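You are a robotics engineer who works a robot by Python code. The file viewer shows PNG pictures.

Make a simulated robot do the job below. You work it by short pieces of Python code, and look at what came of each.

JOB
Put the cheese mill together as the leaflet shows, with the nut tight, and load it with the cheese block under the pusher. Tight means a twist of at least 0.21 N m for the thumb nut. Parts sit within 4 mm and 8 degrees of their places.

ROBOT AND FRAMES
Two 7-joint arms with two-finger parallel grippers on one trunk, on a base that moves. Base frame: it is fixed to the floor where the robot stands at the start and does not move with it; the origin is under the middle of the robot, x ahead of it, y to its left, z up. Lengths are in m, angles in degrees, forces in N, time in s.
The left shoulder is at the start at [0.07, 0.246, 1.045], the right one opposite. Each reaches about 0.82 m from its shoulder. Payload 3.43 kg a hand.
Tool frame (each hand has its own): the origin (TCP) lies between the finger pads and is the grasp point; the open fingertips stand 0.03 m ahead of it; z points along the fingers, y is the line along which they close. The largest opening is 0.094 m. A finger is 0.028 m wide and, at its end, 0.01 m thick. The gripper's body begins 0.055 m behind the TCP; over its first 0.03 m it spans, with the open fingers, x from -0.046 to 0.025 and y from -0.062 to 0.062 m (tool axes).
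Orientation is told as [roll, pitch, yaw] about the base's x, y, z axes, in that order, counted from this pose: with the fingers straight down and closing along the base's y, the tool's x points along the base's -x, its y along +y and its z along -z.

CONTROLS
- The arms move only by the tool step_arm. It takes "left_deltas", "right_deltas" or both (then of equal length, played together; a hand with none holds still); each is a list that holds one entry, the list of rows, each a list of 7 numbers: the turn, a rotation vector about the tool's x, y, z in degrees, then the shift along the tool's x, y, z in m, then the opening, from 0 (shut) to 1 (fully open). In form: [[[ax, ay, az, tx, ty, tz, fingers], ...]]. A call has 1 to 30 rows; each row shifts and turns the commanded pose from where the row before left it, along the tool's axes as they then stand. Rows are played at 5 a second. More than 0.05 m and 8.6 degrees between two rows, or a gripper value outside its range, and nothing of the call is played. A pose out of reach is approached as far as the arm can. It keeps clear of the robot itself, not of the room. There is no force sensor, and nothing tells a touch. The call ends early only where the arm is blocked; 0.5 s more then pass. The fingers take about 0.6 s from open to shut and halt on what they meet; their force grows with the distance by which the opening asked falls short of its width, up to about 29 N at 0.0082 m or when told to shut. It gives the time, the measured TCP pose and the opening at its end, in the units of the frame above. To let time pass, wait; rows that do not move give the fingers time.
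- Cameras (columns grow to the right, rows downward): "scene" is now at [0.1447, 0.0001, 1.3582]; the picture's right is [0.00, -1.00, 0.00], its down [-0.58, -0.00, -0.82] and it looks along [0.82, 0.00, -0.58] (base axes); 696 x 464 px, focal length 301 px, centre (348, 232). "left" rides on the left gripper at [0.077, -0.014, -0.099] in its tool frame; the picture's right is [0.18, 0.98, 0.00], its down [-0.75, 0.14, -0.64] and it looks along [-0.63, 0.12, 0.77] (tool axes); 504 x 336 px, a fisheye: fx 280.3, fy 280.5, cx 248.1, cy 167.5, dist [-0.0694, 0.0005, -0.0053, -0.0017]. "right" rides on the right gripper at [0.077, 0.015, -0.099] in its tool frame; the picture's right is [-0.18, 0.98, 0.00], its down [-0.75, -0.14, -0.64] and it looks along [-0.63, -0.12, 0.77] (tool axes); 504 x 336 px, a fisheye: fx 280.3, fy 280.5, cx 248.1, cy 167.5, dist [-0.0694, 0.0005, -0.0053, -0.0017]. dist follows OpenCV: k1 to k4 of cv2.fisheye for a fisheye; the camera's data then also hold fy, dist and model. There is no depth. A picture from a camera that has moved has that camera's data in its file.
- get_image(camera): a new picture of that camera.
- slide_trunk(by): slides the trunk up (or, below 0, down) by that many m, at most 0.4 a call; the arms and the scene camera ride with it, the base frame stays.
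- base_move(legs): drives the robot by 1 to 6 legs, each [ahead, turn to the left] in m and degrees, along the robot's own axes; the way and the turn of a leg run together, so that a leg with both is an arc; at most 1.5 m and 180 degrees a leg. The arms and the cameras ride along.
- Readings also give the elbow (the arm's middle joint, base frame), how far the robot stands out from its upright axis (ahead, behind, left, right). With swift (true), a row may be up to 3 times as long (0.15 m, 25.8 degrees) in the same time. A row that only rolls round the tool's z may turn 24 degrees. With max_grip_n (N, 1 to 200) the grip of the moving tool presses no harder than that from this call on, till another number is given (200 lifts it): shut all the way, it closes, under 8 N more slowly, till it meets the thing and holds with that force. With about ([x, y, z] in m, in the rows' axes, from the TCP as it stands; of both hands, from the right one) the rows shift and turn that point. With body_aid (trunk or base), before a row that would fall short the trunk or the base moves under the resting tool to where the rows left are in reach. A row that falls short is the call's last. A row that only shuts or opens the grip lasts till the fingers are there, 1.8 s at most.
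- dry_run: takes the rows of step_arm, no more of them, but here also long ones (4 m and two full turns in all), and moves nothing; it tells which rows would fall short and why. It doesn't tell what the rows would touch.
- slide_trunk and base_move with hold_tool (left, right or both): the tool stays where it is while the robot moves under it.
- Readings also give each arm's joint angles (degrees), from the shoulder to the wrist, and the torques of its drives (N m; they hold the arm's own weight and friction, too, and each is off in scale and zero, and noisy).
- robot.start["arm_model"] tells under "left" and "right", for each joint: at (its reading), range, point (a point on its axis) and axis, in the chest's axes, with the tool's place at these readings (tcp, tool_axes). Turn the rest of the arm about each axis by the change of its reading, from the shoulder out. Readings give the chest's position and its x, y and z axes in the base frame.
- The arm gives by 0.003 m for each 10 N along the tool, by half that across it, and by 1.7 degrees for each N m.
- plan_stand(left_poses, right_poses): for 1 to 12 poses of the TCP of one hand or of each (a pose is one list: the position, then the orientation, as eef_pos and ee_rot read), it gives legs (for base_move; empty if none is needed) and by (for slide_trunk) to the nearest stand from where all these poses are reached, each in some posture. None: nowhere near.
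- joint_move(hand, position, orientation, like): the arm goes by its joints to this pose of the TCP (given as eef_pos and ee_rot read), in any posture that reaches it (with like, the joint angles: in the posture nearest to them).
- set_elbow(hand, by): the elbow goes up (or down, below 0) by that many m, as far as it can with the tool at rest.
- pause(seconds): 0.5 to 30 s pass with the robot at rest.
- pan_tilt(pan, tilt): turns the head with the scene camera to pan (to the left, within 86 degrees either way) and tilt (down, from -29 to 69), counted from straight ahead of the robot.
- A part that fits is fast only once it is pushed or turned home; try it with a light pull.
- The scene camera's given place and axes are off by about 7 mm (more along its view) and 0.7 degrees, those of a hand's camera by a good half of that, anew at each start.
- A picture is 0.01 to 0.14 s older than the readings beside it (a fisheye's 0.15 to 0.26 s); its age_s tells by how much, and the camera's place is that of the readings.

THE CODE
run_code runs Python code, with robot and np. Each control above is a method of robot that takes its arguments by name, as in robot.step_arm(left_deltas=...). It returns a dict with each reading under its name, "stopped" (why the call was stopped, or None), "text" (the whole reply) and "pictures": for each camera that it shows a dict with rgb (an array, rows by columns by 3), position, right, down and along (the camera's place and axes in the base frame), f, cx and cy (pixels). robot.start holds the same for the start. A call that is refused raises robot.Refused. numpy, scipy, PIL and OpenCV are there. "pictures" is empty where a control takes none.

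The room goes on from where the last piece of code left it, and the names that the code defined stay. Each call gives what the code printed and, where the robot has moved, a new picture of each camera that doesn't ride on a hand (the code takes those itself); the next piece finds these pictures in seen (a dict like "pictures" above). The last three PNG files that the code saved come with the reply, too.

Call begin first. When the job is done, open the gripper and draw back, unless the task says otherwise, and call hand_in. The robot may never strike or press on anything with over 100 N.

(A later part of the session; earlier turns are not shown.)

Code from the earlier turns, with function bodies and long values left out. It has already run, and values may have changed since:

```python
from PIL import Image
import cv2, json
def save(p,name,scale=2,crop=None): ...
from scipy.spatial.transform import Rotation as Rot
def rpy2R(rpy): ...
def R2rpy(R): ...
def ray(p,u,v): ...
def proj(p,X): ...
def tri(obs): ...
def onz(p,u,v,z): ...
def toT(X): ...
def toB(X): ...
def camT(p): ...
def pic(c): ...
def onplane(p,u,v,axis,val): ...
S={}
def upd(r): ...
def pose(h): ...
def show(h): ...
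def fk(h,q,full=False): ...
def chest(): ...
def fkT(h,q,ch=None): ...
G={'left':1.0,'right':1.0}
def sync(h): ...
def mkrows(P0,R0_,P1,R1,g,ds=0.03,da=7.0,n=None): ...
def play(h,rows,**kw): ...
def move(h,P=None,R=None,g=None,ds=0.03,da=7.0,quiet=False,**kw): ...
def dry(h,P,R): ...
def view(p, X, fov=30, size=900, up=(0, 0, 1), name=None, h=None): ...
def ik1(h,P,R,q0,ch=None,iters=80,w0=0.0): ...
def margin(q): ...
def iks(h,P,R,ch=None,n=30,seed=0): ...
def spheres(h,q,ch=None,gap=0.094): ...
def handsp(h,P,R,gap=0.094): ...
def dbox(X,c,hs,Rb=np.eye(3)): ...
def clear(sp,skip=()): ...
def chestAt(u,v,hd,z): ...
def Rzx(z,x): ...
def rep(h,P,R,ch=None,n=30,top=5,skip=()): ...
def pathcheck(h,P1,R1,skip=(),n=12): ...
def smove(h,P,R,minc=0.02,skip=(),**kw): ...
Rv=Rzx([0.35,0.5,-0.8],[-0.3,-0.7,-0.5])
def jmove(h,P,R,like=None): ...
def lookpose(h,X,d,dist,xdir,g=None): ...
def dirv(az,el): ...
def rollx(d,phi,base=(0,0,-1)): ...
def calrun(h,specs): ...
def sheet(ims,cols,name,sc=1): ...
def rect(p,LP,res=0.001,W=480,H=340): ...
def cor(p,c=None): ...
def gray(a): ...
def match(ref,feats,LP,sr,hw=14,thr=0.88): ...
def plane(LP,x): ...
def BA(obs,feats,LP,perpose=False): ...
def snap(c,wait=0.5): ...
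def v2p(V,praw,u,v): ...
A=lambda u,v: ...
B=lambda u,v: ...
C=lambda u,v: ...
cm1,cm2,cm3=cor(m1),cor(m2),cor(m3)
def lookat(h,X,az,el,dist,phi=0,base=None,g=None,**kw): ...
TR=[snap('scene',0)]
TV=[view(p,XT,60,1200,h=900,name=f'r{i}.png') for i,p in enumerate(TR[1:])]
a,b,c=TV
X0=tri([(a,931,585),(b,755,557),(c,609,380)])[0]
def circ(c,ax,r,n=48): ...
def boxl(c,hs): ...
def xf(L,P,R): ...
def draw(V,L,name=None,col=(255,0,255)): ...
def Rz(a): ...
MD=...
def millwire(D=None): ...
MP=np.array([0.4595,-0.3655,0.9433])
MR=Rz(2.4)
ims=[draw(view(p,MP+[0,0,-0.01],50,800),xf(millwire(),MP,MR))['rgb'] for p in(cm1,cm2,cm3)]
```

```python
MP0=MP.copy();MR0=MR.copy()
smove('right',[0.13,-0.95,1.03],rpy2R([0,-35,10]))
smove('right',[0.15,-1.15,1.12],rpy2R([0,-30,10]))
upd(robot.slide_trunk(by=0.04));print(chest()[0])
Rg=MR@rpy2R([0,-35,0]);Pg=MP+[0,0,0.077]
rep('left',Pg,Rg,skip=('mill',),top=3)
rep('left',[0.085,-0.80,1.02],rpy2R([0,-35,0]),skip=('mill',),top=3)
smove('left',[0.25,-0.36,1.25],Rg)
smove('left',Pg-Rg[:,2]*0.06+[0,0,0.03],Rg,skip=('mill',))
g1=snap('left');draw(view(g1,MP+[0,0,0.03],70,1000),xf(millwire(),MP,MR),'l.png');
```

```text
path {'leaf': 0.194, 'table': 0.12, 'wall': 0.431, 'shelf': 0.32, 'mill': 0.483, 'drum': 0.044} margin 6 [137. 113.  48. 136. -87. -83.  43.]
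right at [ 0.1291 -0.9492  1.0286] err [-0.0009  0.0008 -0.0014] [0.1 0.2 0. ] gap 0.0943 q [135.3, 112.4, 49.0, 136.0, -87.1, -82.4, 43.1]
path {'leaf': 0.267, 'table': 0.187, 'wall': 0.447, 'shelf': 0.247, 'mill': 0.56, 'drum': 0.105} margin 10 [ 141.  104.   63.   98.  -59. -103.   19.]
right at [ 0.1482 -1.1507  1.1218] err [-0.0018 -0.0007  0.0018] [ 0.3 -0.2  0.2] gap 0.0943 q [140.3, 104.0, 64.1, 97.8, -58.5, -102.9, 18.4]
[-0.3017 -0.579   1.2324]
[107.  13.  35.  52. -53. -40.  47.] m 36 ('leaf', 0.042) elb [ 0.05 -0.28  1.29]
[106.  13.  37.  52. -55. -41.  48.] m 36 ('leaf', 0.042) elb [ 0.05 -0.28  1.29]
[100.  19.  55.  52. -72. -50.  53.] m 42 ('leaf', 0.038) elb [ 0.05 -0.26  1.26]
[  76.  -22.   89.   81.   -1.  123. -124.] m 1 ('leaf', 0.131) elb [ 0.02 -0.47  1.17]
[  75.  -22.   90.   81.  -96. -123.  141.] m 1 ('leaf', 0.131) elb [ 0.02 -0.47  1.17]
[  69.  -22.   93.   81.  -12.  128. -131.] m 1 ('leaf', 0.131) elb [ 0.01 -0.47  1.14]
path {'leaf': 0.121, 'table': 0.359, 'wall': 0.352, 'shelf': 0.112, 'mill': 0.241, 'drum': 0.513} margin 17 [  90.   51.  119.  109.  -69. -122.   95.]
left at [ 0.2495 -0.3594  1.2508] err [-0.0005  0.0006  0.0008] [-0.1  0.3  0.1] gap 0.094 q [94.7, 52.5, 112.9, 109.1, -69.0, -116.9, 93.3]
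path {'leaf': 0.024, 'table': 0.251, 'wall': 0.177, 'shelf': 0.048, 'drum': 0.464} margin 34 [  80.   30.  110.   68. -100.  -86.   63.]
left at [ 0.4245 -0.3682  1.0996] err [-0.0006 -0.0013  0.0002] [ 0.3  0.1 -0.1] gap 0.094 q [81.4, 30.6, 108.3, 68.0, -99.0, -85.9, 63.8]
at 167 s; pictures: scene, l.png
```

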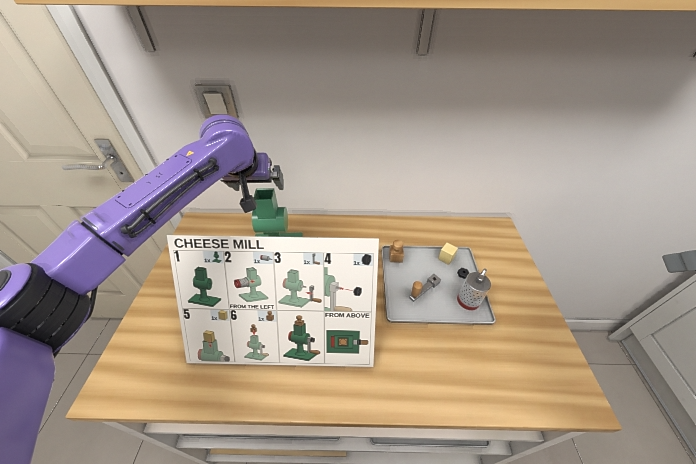

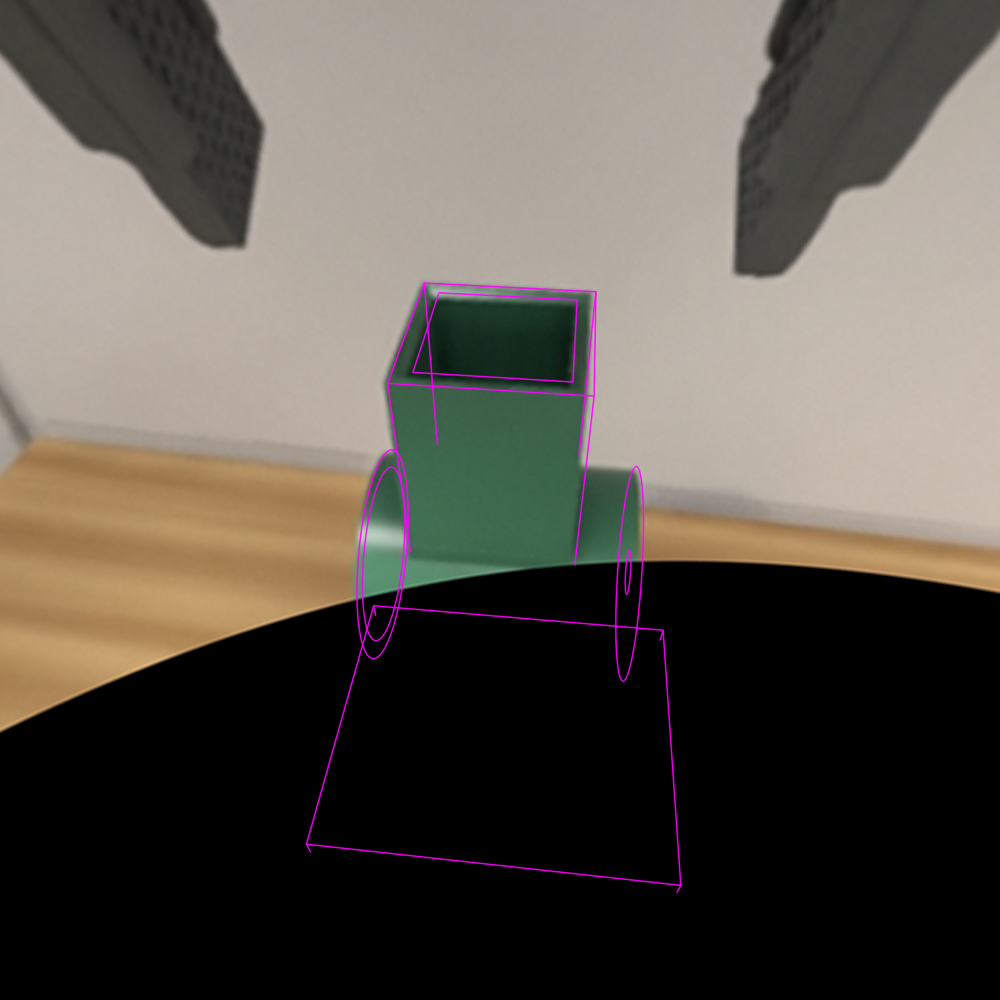

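```python
def grip(h,g,n=1,**kw):
    G[h]=g;r=play(h,[[0,0,0,0,0,0,g]]*n,**kw);print(h,'gap',S[h+'_finger_gap']);return r
def rel(h,d=(0,0,0),rv=(0,0,0),n=None,ds=0.01,about=None,g=None,quiet=False,**kw):
    # shift d and turn rv (degrees) in table axes, from the commanded pose
    P0,R0_=pose(h)
    if g is not None:G[h]=g
    Q=Rot.from_rotvec(np.radians(rv)).as_matrix()
    P1=P0+np.array(d,float) if about is None else np.array(about)+Q@(P0-about)+np.array(d,float)
    r=play(h,mkrows(P0,R0_,P1,Q@R0_,G[h],ds,5,n),**kw)
    if not quiet:print(h,'moved',(pose(h)[0]-P0)*1000,'mm; at',pose(h)[0],'gap',S[h+'_finger_gap'])
    return r
def tq(h,n=4):
    T=[]
    for _ in range(n): upd(robot.pause(seconds=0.5));T.append(S[h+'_joint torques'])
    return np.mean(T,0)
Pg=MP+[0,0.0005,0.077]
smove('left',Pg,Rg,skip=('mill',),ds=0.015)
print(tq('left',2))
grip('left',0.0,max_grip_n=200)
print(tq('left',2));show('left')
rel('left',[0,0,0.004],n=2)
print(tq('left',2))
g2=snap('left');draw(view(g2,MP+[0,0,0.0],80,1000),xf(millwire(),MP,MR),'l.png');
```

```text
path {'leaf': 0.015, 'table': 0.171, 'wall': 0.143, 'shelf': 0.059, 'drum': 0.455} margin 39 [  77.   23.  106.   52. -106.  -71.   54.]
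Traceback (most recent call last):
  File "code30", line 18, in <module>
    smove('left',Pg,Rg,skip=('mill',),ds=0.015)
    ~~~~~^^^^^^^^^^^^^^^^^^^^^^^^^^^^^^^^^^^^^^
  File "code13", line 17, in smove
    if c is None or c<minc: raise Exception('path not clear')
                            ^^^^^^^^^^^^^^^^^^^^^^^^^^^^^^^^^
Exception: path not clear
at 167 s; pictures: none, as the robot has not moved
```

```python
upd(robot.set_elbow(hand='left',by=0.09));show('left')
smove('left',Pg,Rg,skip=('mill',),ds=0.015)
print(clear(spheres('left',S['left_joint angles'])))
print(tq('left',2))
grip('left',0.0,max_grip_n=200)
print(tq('left',2));show('left')
rel('left',[0,0,0.004],n=2)
print(tq('left',2))
g2=snap('left');draw(view(g2,MP+[0,0,0.0],80,1000),xf(millwire(),MP,MR),'l.png');
```

```text
left P [ 0.4244 -0.3682  1.0995] rpy [  0.5 -35.    2.3] gap 0.094 q [103.3, 30.3, 69.7, 68.2, -81.5, -65.2, 64.0] elb [ 0.0263 -0.2109  1.2942]
path {'leaf': 0.015, 'table': 0.171, 'wall': 0.142, 'shelf': 0.059, 'drum': 0.455} margin 45 [ 93.  22.  70.  51. -84. -56.  55.]
Traceback (most recent call last):
  File "code31", line 3, in <module>
    smove('left',Pg,Rg,skip=('mill',),ds=0.015)
    ~~~~~^^^^^^^^^^^^^^^^^^^^^^^^^^^^^^^^^^^^^^
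  File "code13", line 17, in smove
    if c is None or c<minc: raise Exception('path not clear')
                            ^^^^^^^^^^^^^^^^^^^^^^^^^^^^^^^^^
Exception: path not clear
at 168 s; pictures: scene
```

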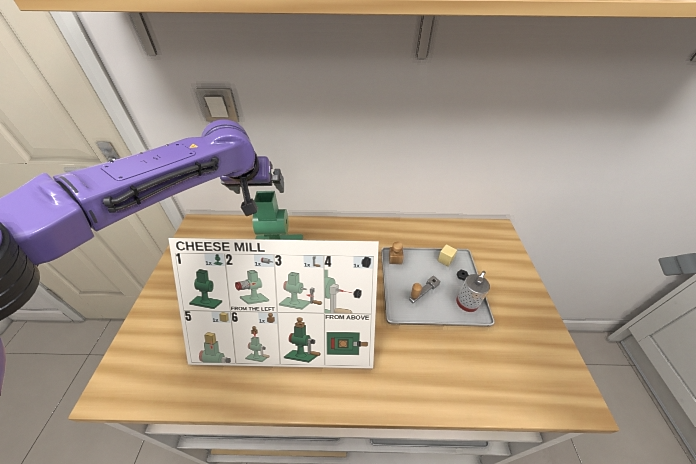

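```python
smove('left',Pg+[0,0,0.07],Rg,skip=('mill',),ds=0.015)
smove('left',Pg,Rg,skip=('mill',),ds=0.015)
print(tq('left',2))
grip('left',0.0,max_grip_n=200)
print(tq('left',2));show('left')
rel('left',[0,0,0.004],n=2)
print(tq('left',2))
g2=snap('left');draw(view(g2,MP+[0,0,0.0],80,1000),xf(millwire(),MP,MR),'l.png');
```

```text
path {'leaf': 0.025, 'table': 0.241, 'wall': 0.142, 'shelf': 0.053, 'drum': 0.463} margin 46 [ 99.  23.  72.  53. -78. -63.  55.]
left at [ 0.461  -0.3645  1.0911] err [0.0015 0.0005 0.0008] [-0.2 -0.2 -0.5] gap 0.094 q [99.6, 23.7, 72.0, 53.4, -77.4, -63.5, 54.0]
path {'leaf': 0.035, 'table': 0.172, 'wall': 0.141, 'shelf': 0.06, 'drum': 0.455} margin 45 [ 94.  22.  69.  52. -82. -56.  55.]
left at [ 0.4576 -0.3644  1.0193] err [-0.0019  0.0006 -0.001 ] [-0.2 -0.2  0.1] gap 0.094 q [95.2, 22.5, 66.7, 53.0, -81.2, -54.7, 55.5]
[20.31 -0.39  6.4  -2.46 -0.21  0.23  0.  ]
left gap 0.0525
[19.625 -0.305  6.59  -1.44  -0.015  0.585  0.17 ]
left P [ 0.4585 -0.3649  1.0204] rpy [ -0.2 -34.8   2.2] gap 0.0525 q [93.1, 22.6, 70.3, 52.2, -83.2, -56.2, 55.0] elb [ 0.0442 -0.2469  1.2423]
left moved [0. 0. 0.] mm; at [ 0.4585 -0.3649  1.0204] gap 0.0525
[26.62   0.195  9.15  -3.76  -0.91   1.255  0.23 ]
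at 176 s; pictures: scene, l.png
```

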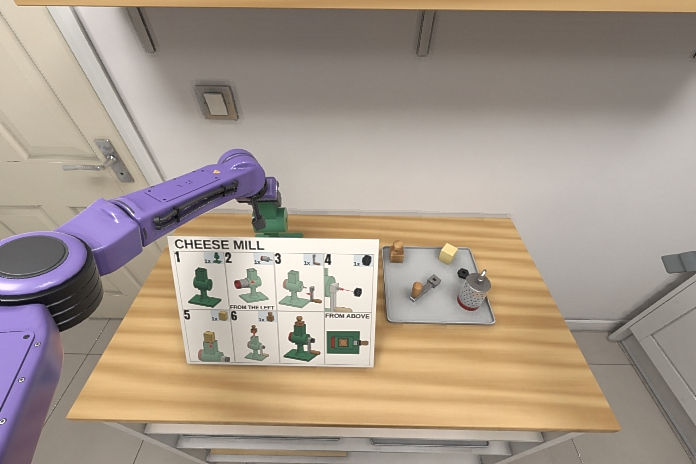

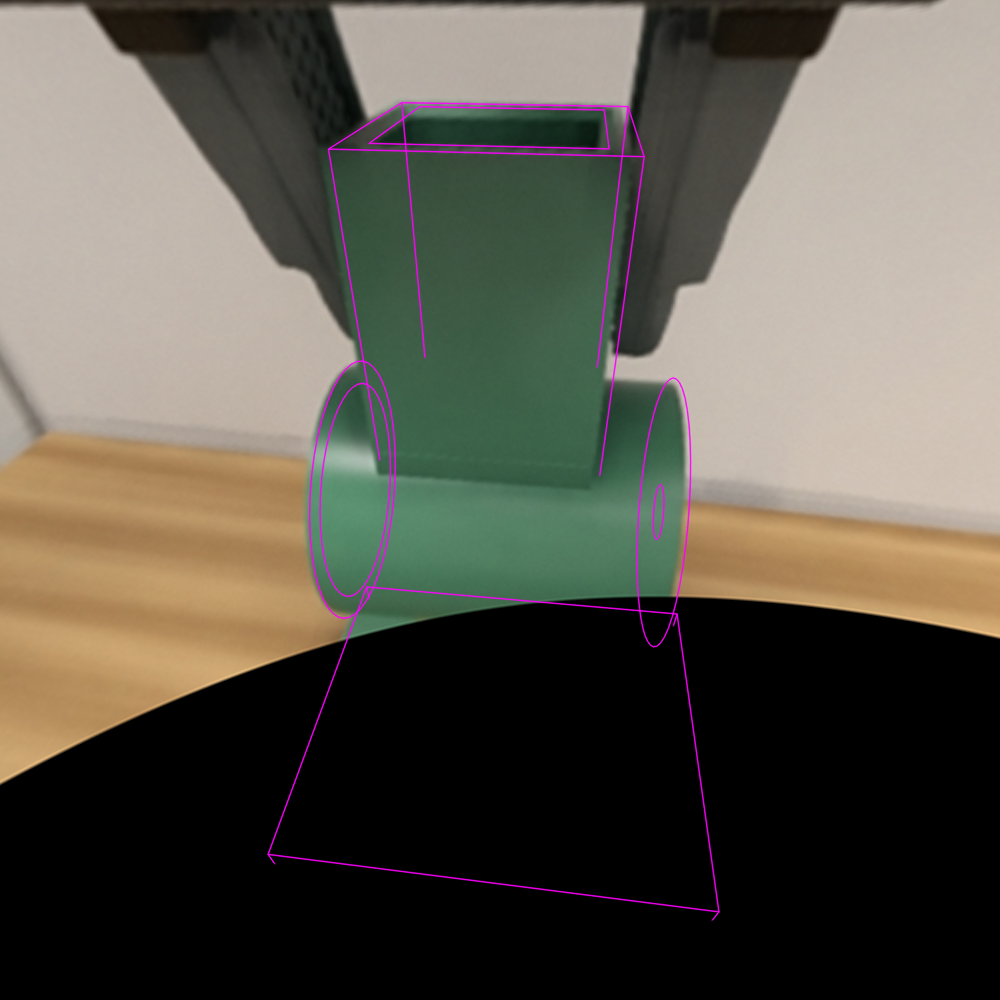

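```python
for i in range(3):
    rel('left',[0,0,0.003],n=2)
    t=tq('left',2);print(t,pose('left')[0])
    if t[0]>38: break
g3=snap('left');draw(view(g3,MP+[0,0,0.0],80,1000),xf(millwire(),MP,MR),'l.png');
```

```text
left moved [ 0.2232 -0.0142  0.1   ] mm; at [ 0.4587 -0.3649  1.0205] gap 0.0525
[30.08   0.265 10.75  -4.82  -1.085  1.23   0.21 ] [ 0.4589 -0.3649  1.0205]
left moved [-0.3315  0.4244  0.9   ] mm; at [ 0.4586 -0.3645  1.0214] gap 0.0525
[32.76   0.57  11.93  -5.4   -1.31   1.31   0.175] [ 0.4586 -0.3645  1.0214]
left moved [0.4966 0.0581 0.2   ] mm; at [ 0.4591 -0.3644  1.0216] gap 0.0525
[37.52   1.25  13.185 -6.49  -1.745  1.38   0.05 ] [ 0.4615 -0.3649  1.0221]
at 182 s; pictures: scene, l.png
```

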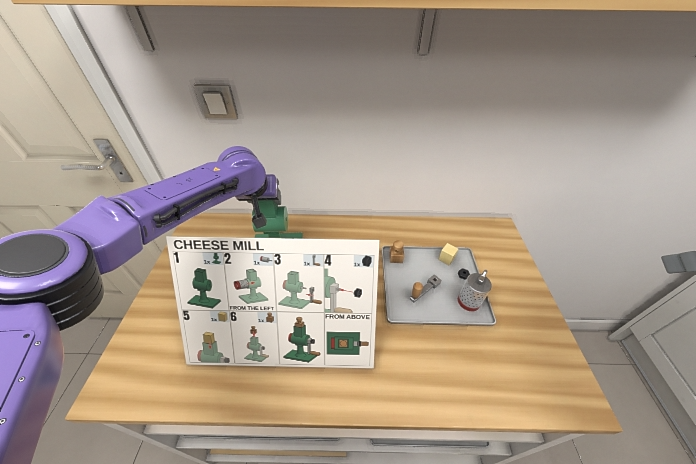

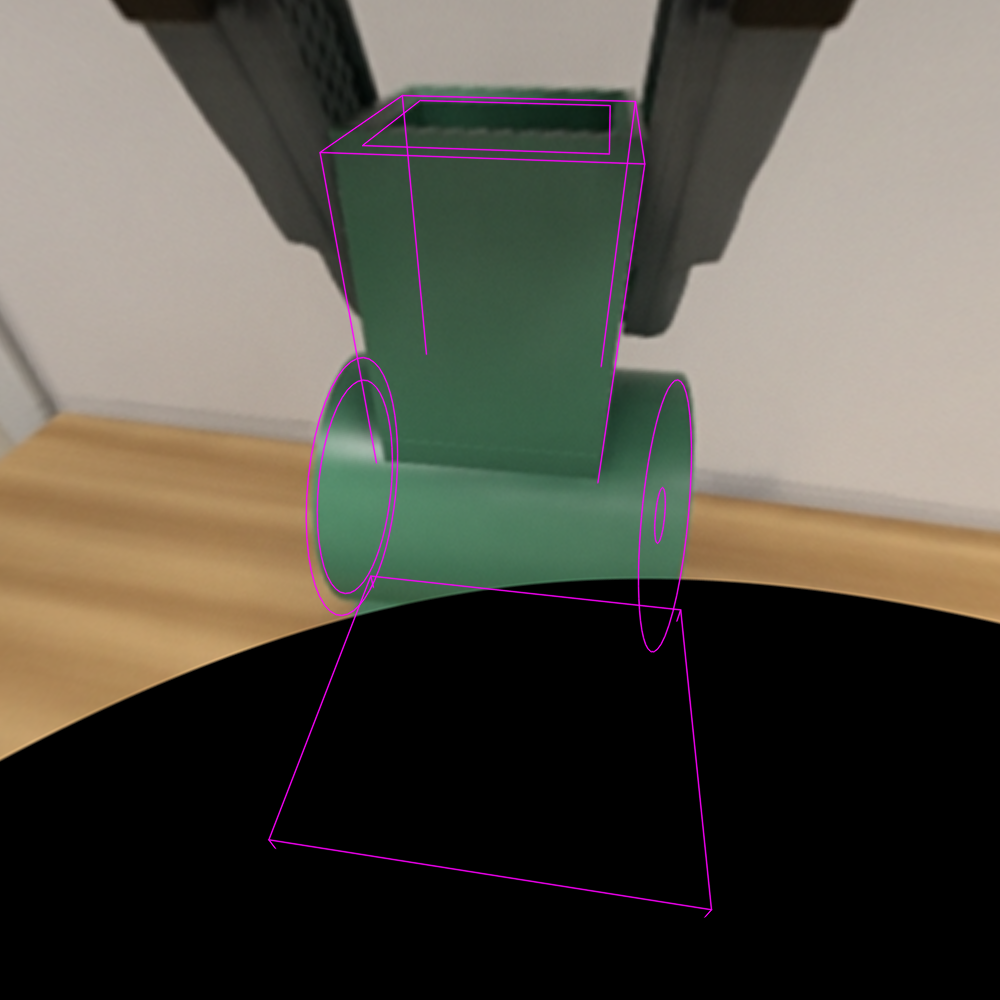

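```python
for i in range(2):
    rel('left',[0,0,0.003],n=2)
    t=tq('left',2);print(t,pose('left')[0],R2rpy(pose('left')[1]))
    if t[0]>41.5: break
g4=snap('left');draw(view(g4,MP+[0,0,0.0],80,1000),xf(millwire(),MP,MR),'l.png');
s=snap('scene',0);draw(view(s,MP,25,800),xf(millwire(),MP,MR),'s.png');
```

```text
left moved [0.4669 1.001  3.9   ] mm; at [ 0.4631 -0.3647  1.0267] gap 0.0525
[36.855  1.09  13.295 -6.345 -1.72   1.315  0.015] [ 0.4634 -0.365   1.0268] [  0.  -34.8   2.7]
left moved [0.0787 0.5327 2.8   ] mm; at [ 0.4635 -0.3645  1.0296] gap 0.0523
[37.425  1.16  13.325 -6.445 -1.73   1.465 -0.005] [ 0.4635 -0.3645  1.0296] [ -0.1 -34.7   2.7]
at 186 s; pictures: scene, l.png, s.png
```

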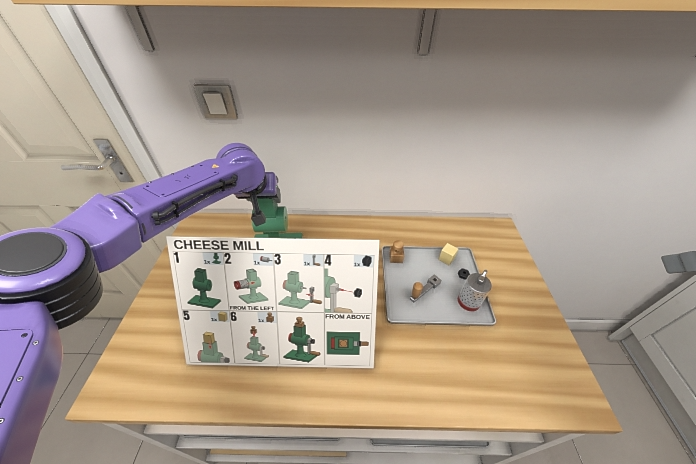

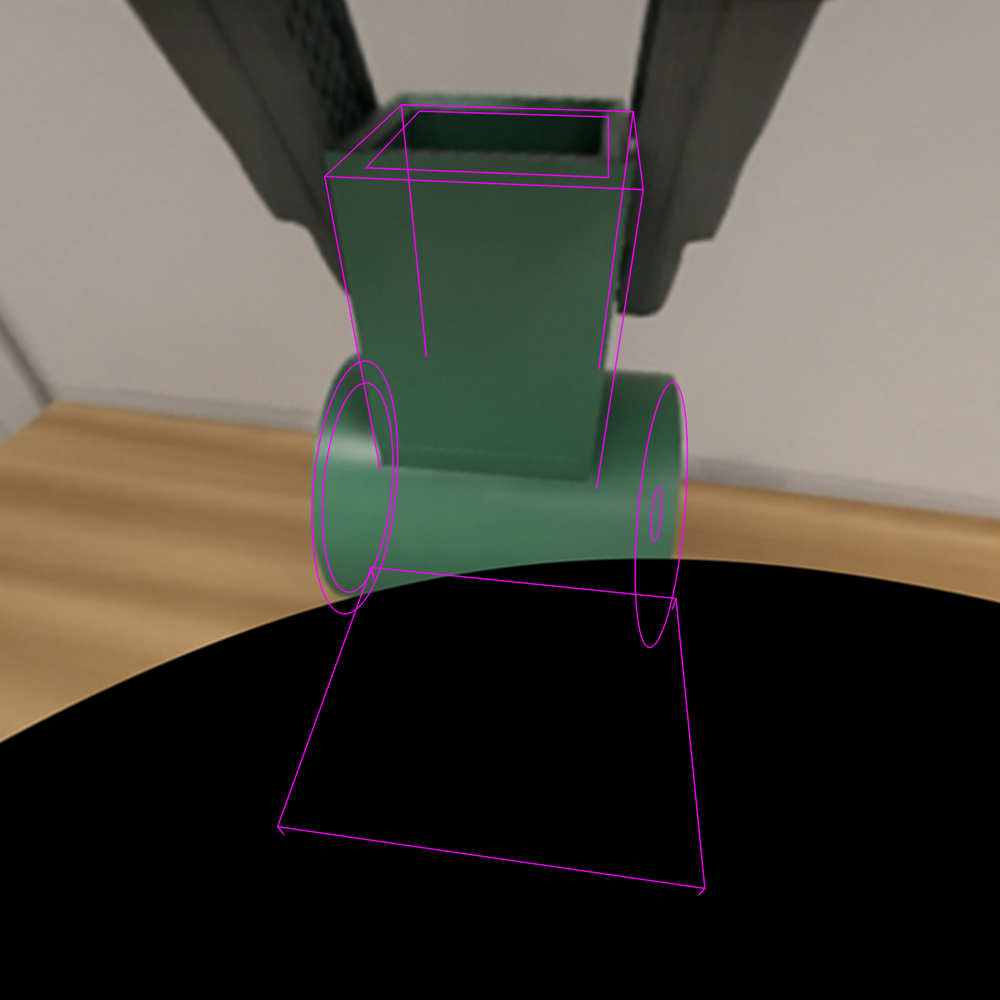

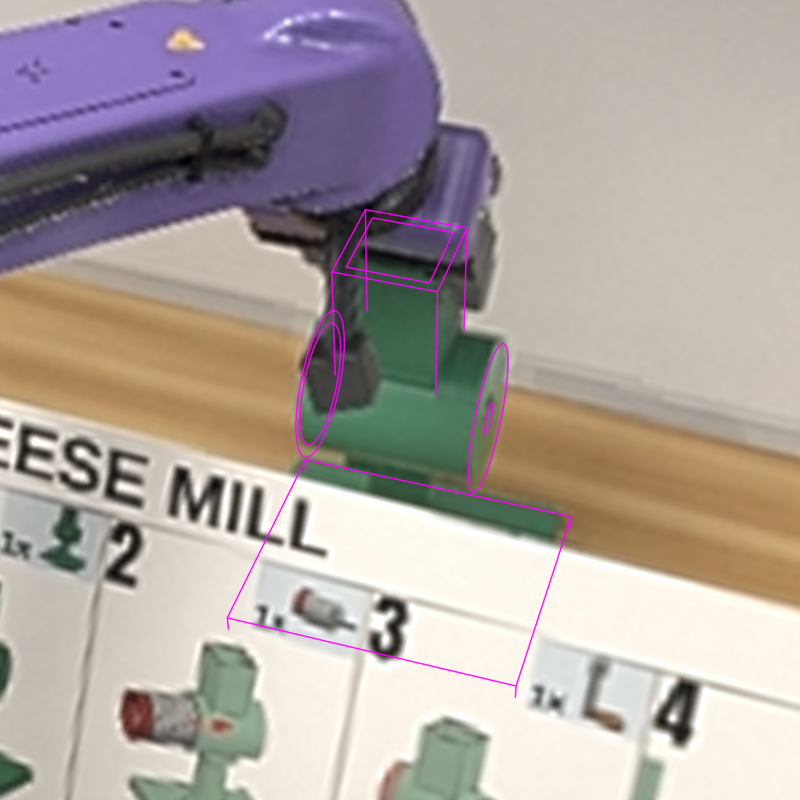

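```python
rel('left',[0,0,-0.0095],n=3)
print(tq('left',2),pose('left')[0])
grip('left',1.0)
print(tq('left',2),pose('left')[0])
g5=snap('left');draw(view(g5,MP+[0,0,0.0],80,1000),xf(millwire(),MP,MR),'l.png');
```

```text
left moved [-2.7424 -0.1395 -0.2   ] mm; at [ 0.4608 -0.3647  1.0294] gap 0.0525
[28.78   0.68   9.89  -5.065 -1.065  1.05  -0.005] [ 0.4609 -0.3647  1.0294]
left gap 0.0935
[20.37  -0.24   6.52  -2.185 -0.195  0.225 -0.015] [ 0.4596 -0.3652  1.0293]
at 191 s; pictures: scene, l.png
```

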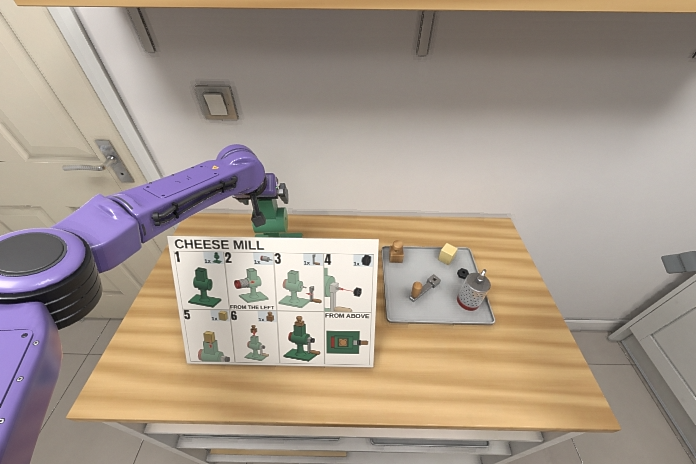

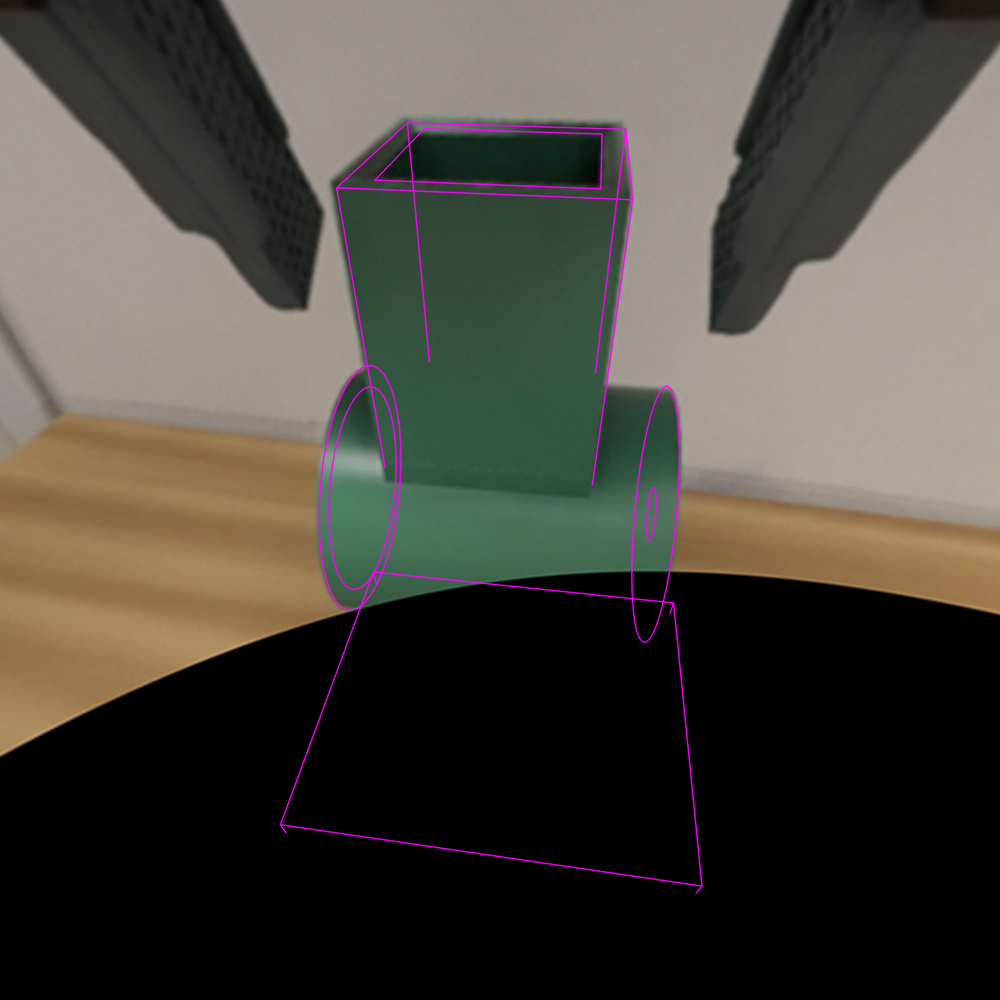

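```python
rel('left',[0,0,0.02],n=3);print('after up',tq('left',2))
smove('left',Pg-[0,0,0.002],Rg,skip=('mill',),ds=0.01);print('after down',tq('left',2))
smove('right',[0.25,-0.85,1.12],Rv)
smove('right',[0.38,-0.70,1.06],Rv)
smove('right',[0.42,-0.56,0.99],Rv,minc=0.015)
h0=snap('right');draw(view(h0,MP+[0,0,-0.04],60,1000),xf(millwire(),MP,MR),'r0.png');
```

```text
left moved [-1.5699  0.6823 20.3   ] mm; at [ 0.458  -0.3646  1.0496] gap 0.0935
after up [20.155 -0.44   6.62  -2.125 -0.23   0.205 -0.025]
path {'leaf': 0.033, 'table': 0.169, 'wall': 0.142, 'shelf': 0.097, 'drum': 0.455} margin 45 [ 93.  22.  69.  51. -82. -55.  55.]
left at [ 0.4596 -0.3651  1.0188] err [ 0.0001 -0.0001  0.0005] [-0.1  0.2 -0.1] gap 0.0935 q [94.8, 22.0, 67.6, 51.7, -80.7, -55.5, 54.4]
after down [20.395 -0.365  6.455 -2.45  -0.205  0.215 -0.025]
path {'leaf': 0.164, 'table': 0.266, 'wall': 0.316, 'shelf': 0.137, 'mill': 0.442, 'drum': 0.13} margin 28 [130.  69.  50. 104. -42. -61. -26.]
right at [ 0.2495 -0.8511  1.1194] err [-0.0005 -0.0011 -0.0006] [-0.1  0.3 -0.1] gap 0.0943 q [129.4, 68.5, 50.3, 103.5, -42.0, -60.8, -26.0]
path {'leaf': 0.053, 'table': 0.206, 'wall': 0.186, 'shelf': 0.095, 'mill': 0.248, 'drum': 0.113} margin 42 [107.  31.  59.  70. -35. -48. -31.]
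right at [ 0.3806 -0.6993  1.0609] err [0.0006 0.0007 0.0009] [-0.1 -0.1  0.1] gap 0.0943 q [106.9, 30.3, 58.6, 70.0, -35.3, -47.9, -30.7]
path {'leaf': 0.014, 'table': 0.136, 'wall': 0.146, 'shelf': 0.1, 'mill': 0.103, 'drum': 0.115} margin 23 [ 90.  -0.  63.  33. -32. -50. -33.]
Traceback (most recent call last):
  File "code36", line 6, in <module>
    smove('right',[0.42,-0.56,0.99],Rv,minc=0.015)
    ~~~~~^^^^^^^^^^^^^^^^^^^^^^^^^^^^^^^^^^^^^^^^^
  File "code13", line 17, in smove
    if c is None or c<minc: raise Exception('path not clear')
                            ^^^^^^^^^^^^^^^^^^^^^^^^^^^^^^^^^
Exception: path not clear
at 200 s; pictures: scene
```

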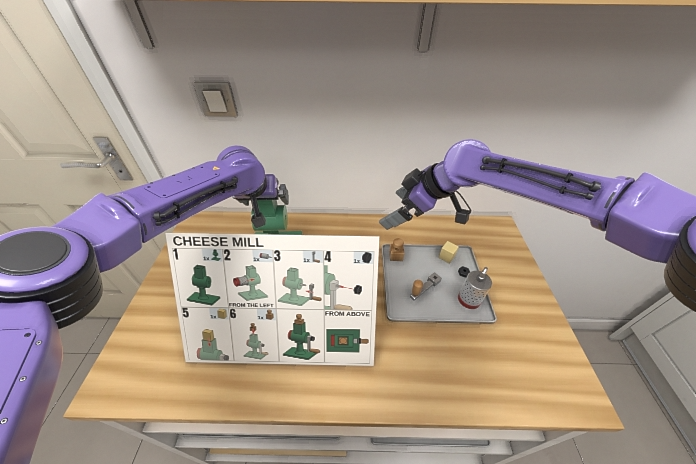

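```python
smove('right',[0.42,-0.555,1.015],Rv,minc=0.015)
h0=snap('right')
def wrench(h,dt):
    P,R,pts,axs=fkT(h,S[h+'_joint angles'])
    J=np.vstack([np.cross(axs,P-pts).T,axs.T])
    W=np.diag(1/np.array([.3,.3,.2,.2,.05,.05,.04]))
    A=np.vstack([W@J.T,np.diag([0,0,0,3,3,3])]);b=np.r_[W@dt,np.zeros(6)]
    return np.linalg.lstsq(A,b,rcond=None)[0]   # force and moment the hand exerts
b0=tq('left',3)
grip('left',0.0)
print(wrench('left',tq('left',2)-b0))
ims=[draw(view(h0,MP+[0,0,-0.04],50,800),xf(millwire(),MP,MR))['rgb']]
for i in range(4):
    rel('left',[-0.0015,0,0],n=1)
    w=wrench('left',tq('left',2)-b0);print(w)
    if abs(w[0])>15: break
h1=snap('right');ims.append(draw(view(h1,MP+[0,0,-0.04],50,800),xf(millwire(),MP,MR))['rgb'])
rel('left',[0.0015*(i+1),0,0],n=2);print(wrench('left',tq('left',2)-b0))
sheet(ims,2,'a.png')
```

```text
path {'leaf': 0.032, 'table': 0.161, 'wall': 0.146, 'shelf': 0.098, 'mill': 0.098, 'drum': 0.117} margin 23 [ 93.   0.  63.  34. -32. -51. -31.]
right at [ 0.4209 -0.5539  1.0148] err [ 0.0009  0.0011 -0.0002] [-0.1 -0.1  0.1] gap 0.0943 q [93.2, -0.3, 60.9, 34.6, -29.6, -51.0, -31.1]
left gap 0.0526
[-0.1286  0.6381 -0.5238 -0.0978 -0.2057 -0.189 ]
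left moved [0. 0. 0.] mm; at [ 0.4612 -0.3655  1.0176] gap 0.0526
[-5.1447 -0.6666 -1.6547 -0.1095 -0.1472 -0.2178]
left moved [-0.0503 -0.0864  0.    ] mm; at [ 0.4612 -0.3656  1.0176] gap 0.0526
[-6.5704  0.1858 -1.8512  0.039   0.1034 -0.0877]
left moved [-2.9152 -0.0389  1.    ] mm; at [ 0.4583 -0.3656  1.0186] gap 0.0526
[-8.8621  0.0813 -0.9992 -0.0051  0.1035 -0.1656]
left moved [-0.8565 -0.08    0.3   ] mm; at [ 0.4576 -0.3657  1.0188] gap 0.0526
[-10.4551   0.2809  -0.8118  -0.0214   0.0187  -0.1761]
left moved [ 1.7917  0.6928 -1.7   ] mm; at [ 0.4595 -0.3645  1.0175] gap 0.0526
[-3.4235  1.0301 -0.4233 -0.1546 -0.0877 -0.3693]
at 215 s; pictures: scene, a.png
```

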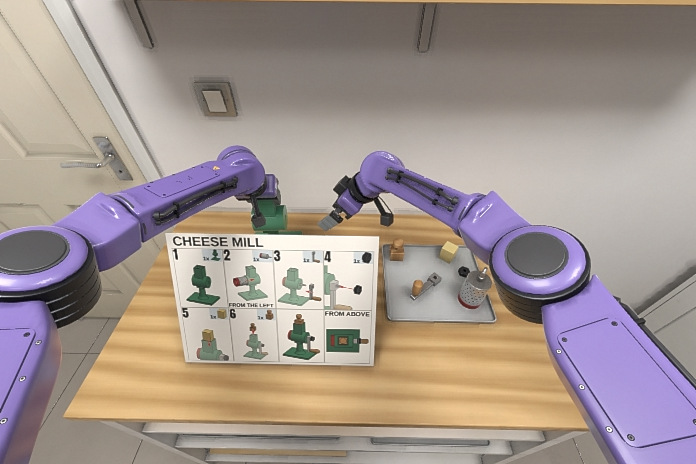

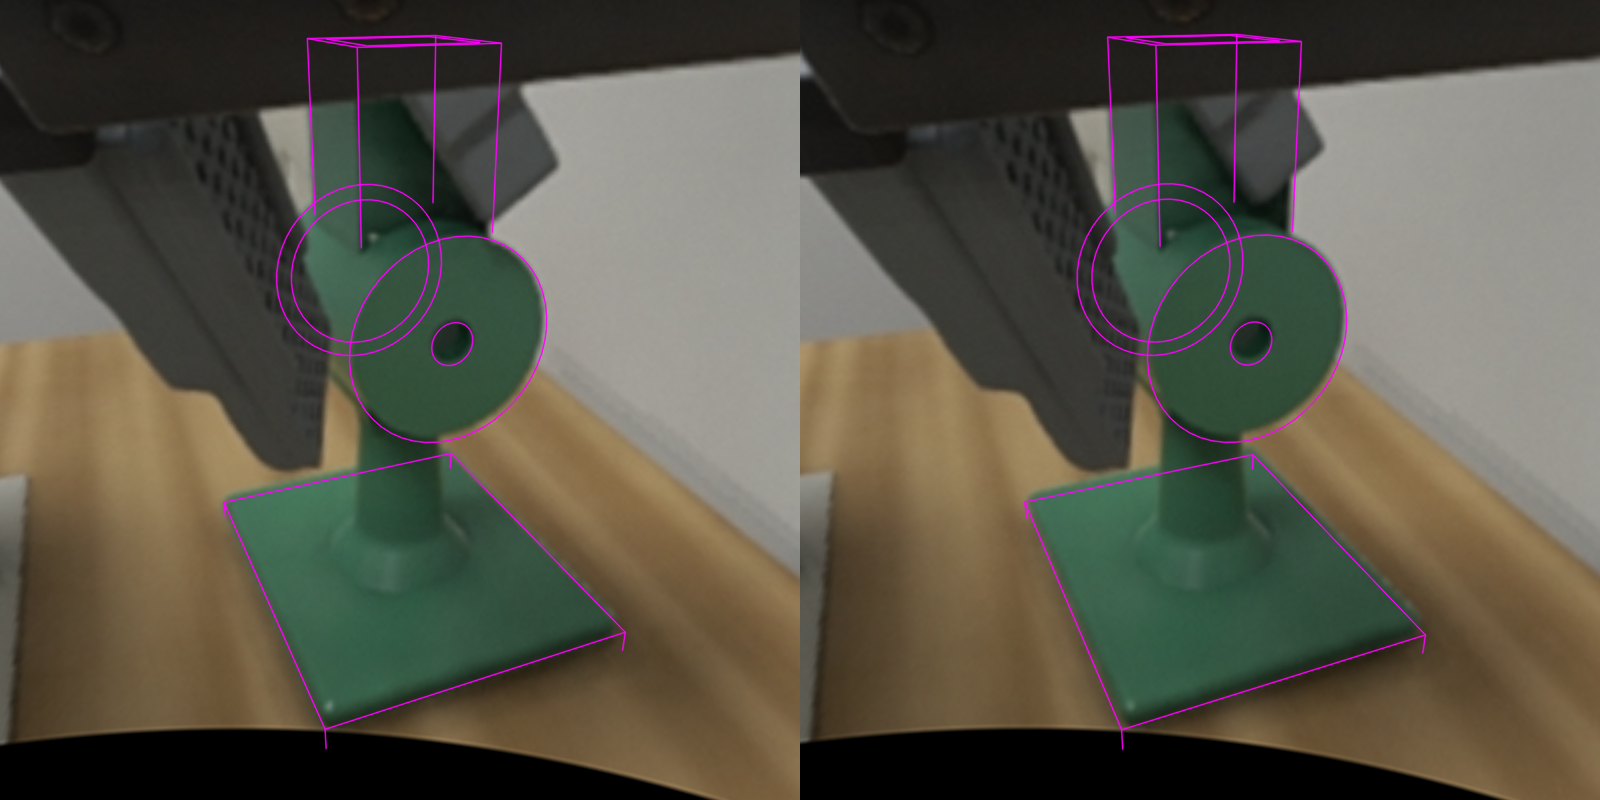

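```python
def shift(p1,p2,X,hw=12):
    uv=proj(p1,X)[0].round().astype(int);a=gray(p1['rgb']);b=gray(p2['rgb'])
    T=a[uv[1]-hw:uv[1]+hw+1,uv[0]-hw:uv[0]+hw+1];W=b[max(0,uv[1]-hw-5):uv[1]+hw+6,uv[0]-hw-5:uv[0]+hw+6]
    r_=cv2.matchTemplate(W,T,cv2.TM_CCOEFF_NORMED);_,mx,_,(x,y)=cv2.minMaxLoc(r_)
    try:
        dx=0.5*(r_[y,x-1]-r_[y,x+1])/(r_[y,x-1]-2*mx+r_[y,x+1]);dy=0.5*(r_[y-1,x]-r_[y+1,x])/(r_[y-1,x]-2*mx+r_[y+1,x])
    except IndexError: return None
    return np.round([x+dx-5,y+dy-5,mx],2)
for n,X in dict(hole=MP+MR@[0,-0.0435,0],plateBR=MP+MR@[0.06,-0.077,-0.118],plateFR=MP+MR@[-0.06,-0.077,-0.118],plateFL=MP+MR@[-0.06,0.073,-0.118],leafcorner=np.array([0.3083,-0.2238,0.8218])).items():
    print(n,shift(h0,h1,X))
d=np.abs(h0['rgb'].astype(float)/h0['rgb'].mean()-h1['rgb'].astype(float)/h1['rgb'].mean())*400
save(np.clip(d,0,255)[::-1,::-1],'a.png',3)
```

```text
hole [2.88 1.21 1.  ]
plateBR [0.88 0.84 0.99]
Traceback (most recent call last):
  File "code38", line 11, in <module>
    print(n,shift(h0,h1,X))
            ~~~~~^^^^^^^^^
  File "code38", line 5, in shift
    r_=cv2.matchTemplate(W,T,cv2.TM_CCOEFF_NORMED);_,mx,_,(x,y)=cv2.minMaxLoc(r_)
cv2.error: OpenCV(4.12.0) /io/opencv/modules/imgproc/src/templmatch.cpp:587: error: (-215:Assertion failed) corr.rows <= img.rows + templ.rows - 1 && corr.cols <= img.cols + templ.cols - 1 in function 'crossCorr'
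at 215 s; pictures: none, as the robot has not moved
```

```python
for n,X in dict(plateFL=MP+MR@[-0.06,0.073,-0.118],leafcorner=np.array([0.3083,-0.2238,0.8218]),hopedge=MP+MR@[-0.024,-0.024,0.03],tablecorner=np.array([0.62,-0.0,0.82])).items():
    try: print(n,proj(h0,X),shift(h0,h1,X))
    except Exception as e: print(n,'x')
print(h0['tool'][0],h1['tool'][0],Rot.from_matrix(h0['tool'][1].T@h1['tool'][1]).as_rotvec(degrees=True))
d=np.abs(h0['rgb'].astype(float)/h0['rgb'].mean()-h1['rgb'].astype(float)/h1['rgb'].mean())*400
save(np.clip(d,0,255)[::-1,::-1],'a.png',3)
```

```text
plateFL [[365.5084  63.4832]] [0.97 0.66 1.  ]
leafcorner [[421.365   74.1441]] [0.89 0.64 1.  ]
hopedge [[330.6492 148.8274]] [2.97 1.37 0.99]
tablecorner [[309.7154 138.5579]] [3.06 1.66 0.86]
[ 0.421  -0.5539  1.0146] [ 0.4227 -0.5556  1.014 ] [-0.1404  0.1099  0.0662]
at 215 s; pictures: a.png
```

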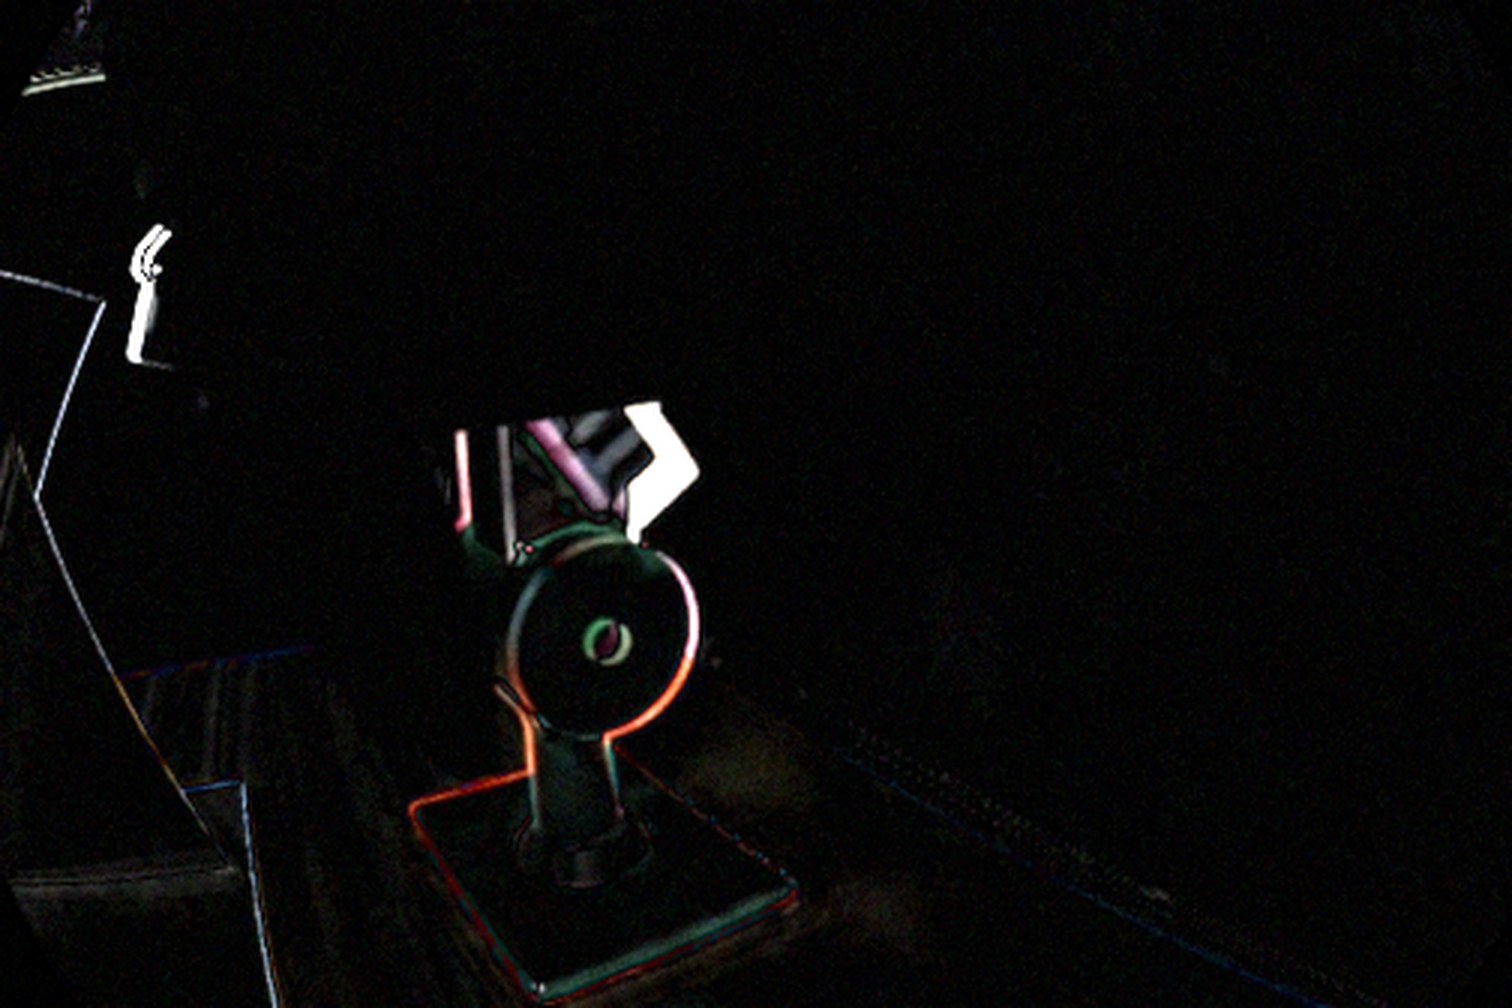

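```python
PTS=dict(hole=MP+MR@[0,-0.0435,0],plateBR=MP+MR@[0.06,-0.077,-0.118],plateFL=MP+MR@[-0.06,0.073,-0.118],leafcorner=np.array([0.3083,-0.2238,0.8218]))
def cmp(ha,hb):
    for n,X in PTS.items():
        try: print('  ',n,(shift(ha,hb,X)[:2]-(proj(hb,X)-proj(ha,X))[0]).round(2))
        except Exception: print('  ',n,'big')
cmp(h0,h1)
tot=0
for i in range(6):
    rel('left',[-0.002,0,0],n=1);tot+=0.002
    w=wrench('left',tq('left',2)-b0);print(w)
    if abs(w[0])>15: break
h2=snap('right');cmp(h0,h2)
ims=[draw(view(p_,MP+[0,0,-0.04],50,800),xf(millwire(),MP,MR))['rgb'] for p_ in(h0,h2)]
rel('left',[tot,0,0],n=4);print(wrench('left',tq('left',2)-b0))
sheet(ims,2,'a.png')
```

```text
hole [-0.29  0.76]
   plateBR [-1.2  1. ]
   plateFL [-1.09  0.68]
   leafcorner [-0.8   0.69]
left moved [0. 0. 0.] mm; at [ 0.4595 -0.3645  1.0176] gap 0.0526
[-4.451   0.5155  0.1377  0.1125  0.0658 -0.028 ]
left moved [-0.2735 -0.0723  0.    ] mm; at [ 0.4592 -0.3646  1.0176] gap 0.0526
[-10.4078   0.5768  -1.523   -0.0486  -0.26    -0.1719]
left moved [-0.8565 -0.08    1.    ] mm; at [ 0.458  -0.3647  1.0187] gap 0.0526
[-10.6887   0.5631  -1.9506   0.0079   0.1454  -0.0898]
left moved [-1.5685 -0.707   0.2   ] mm; at [ 0.4563 -0.3655  1.019 ] gap 0.0526
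[-8.5676  0.3486 -2.1139  0.0886  0.4382 -0.0323]
left moved [-2.9811  1.0408  0.2   ] mm; at [ 0.4531 -0.3645  1.0192] gap 0.0526
[-10.0475   0.4087  -3.9871   0.0988   0.175   -0.02  ]
left moved [-1.2731 -0.9946 -0.1   ] mm; at [ 0.4516 -0.3654  1.0191] gap 0.0525
[-9.4694 -0.1395 -3.7614  0.0752  0.2563 -0.0744]
   hole big
   plateBR [-0.44  1.43]
   plateFL [-0.9   0.75]
   leafcorner [-0.69  0.64]
left moved [ 7.8814  0.6196 -1.7   ] mm; at [ 0.4592 -0.3649  1.0174] gap 0.0525
[ 0.4899 -0.0451 -0.1632  0.104  -0.1129  0.0707]
at 227 s; pictures: scene, a.png
```

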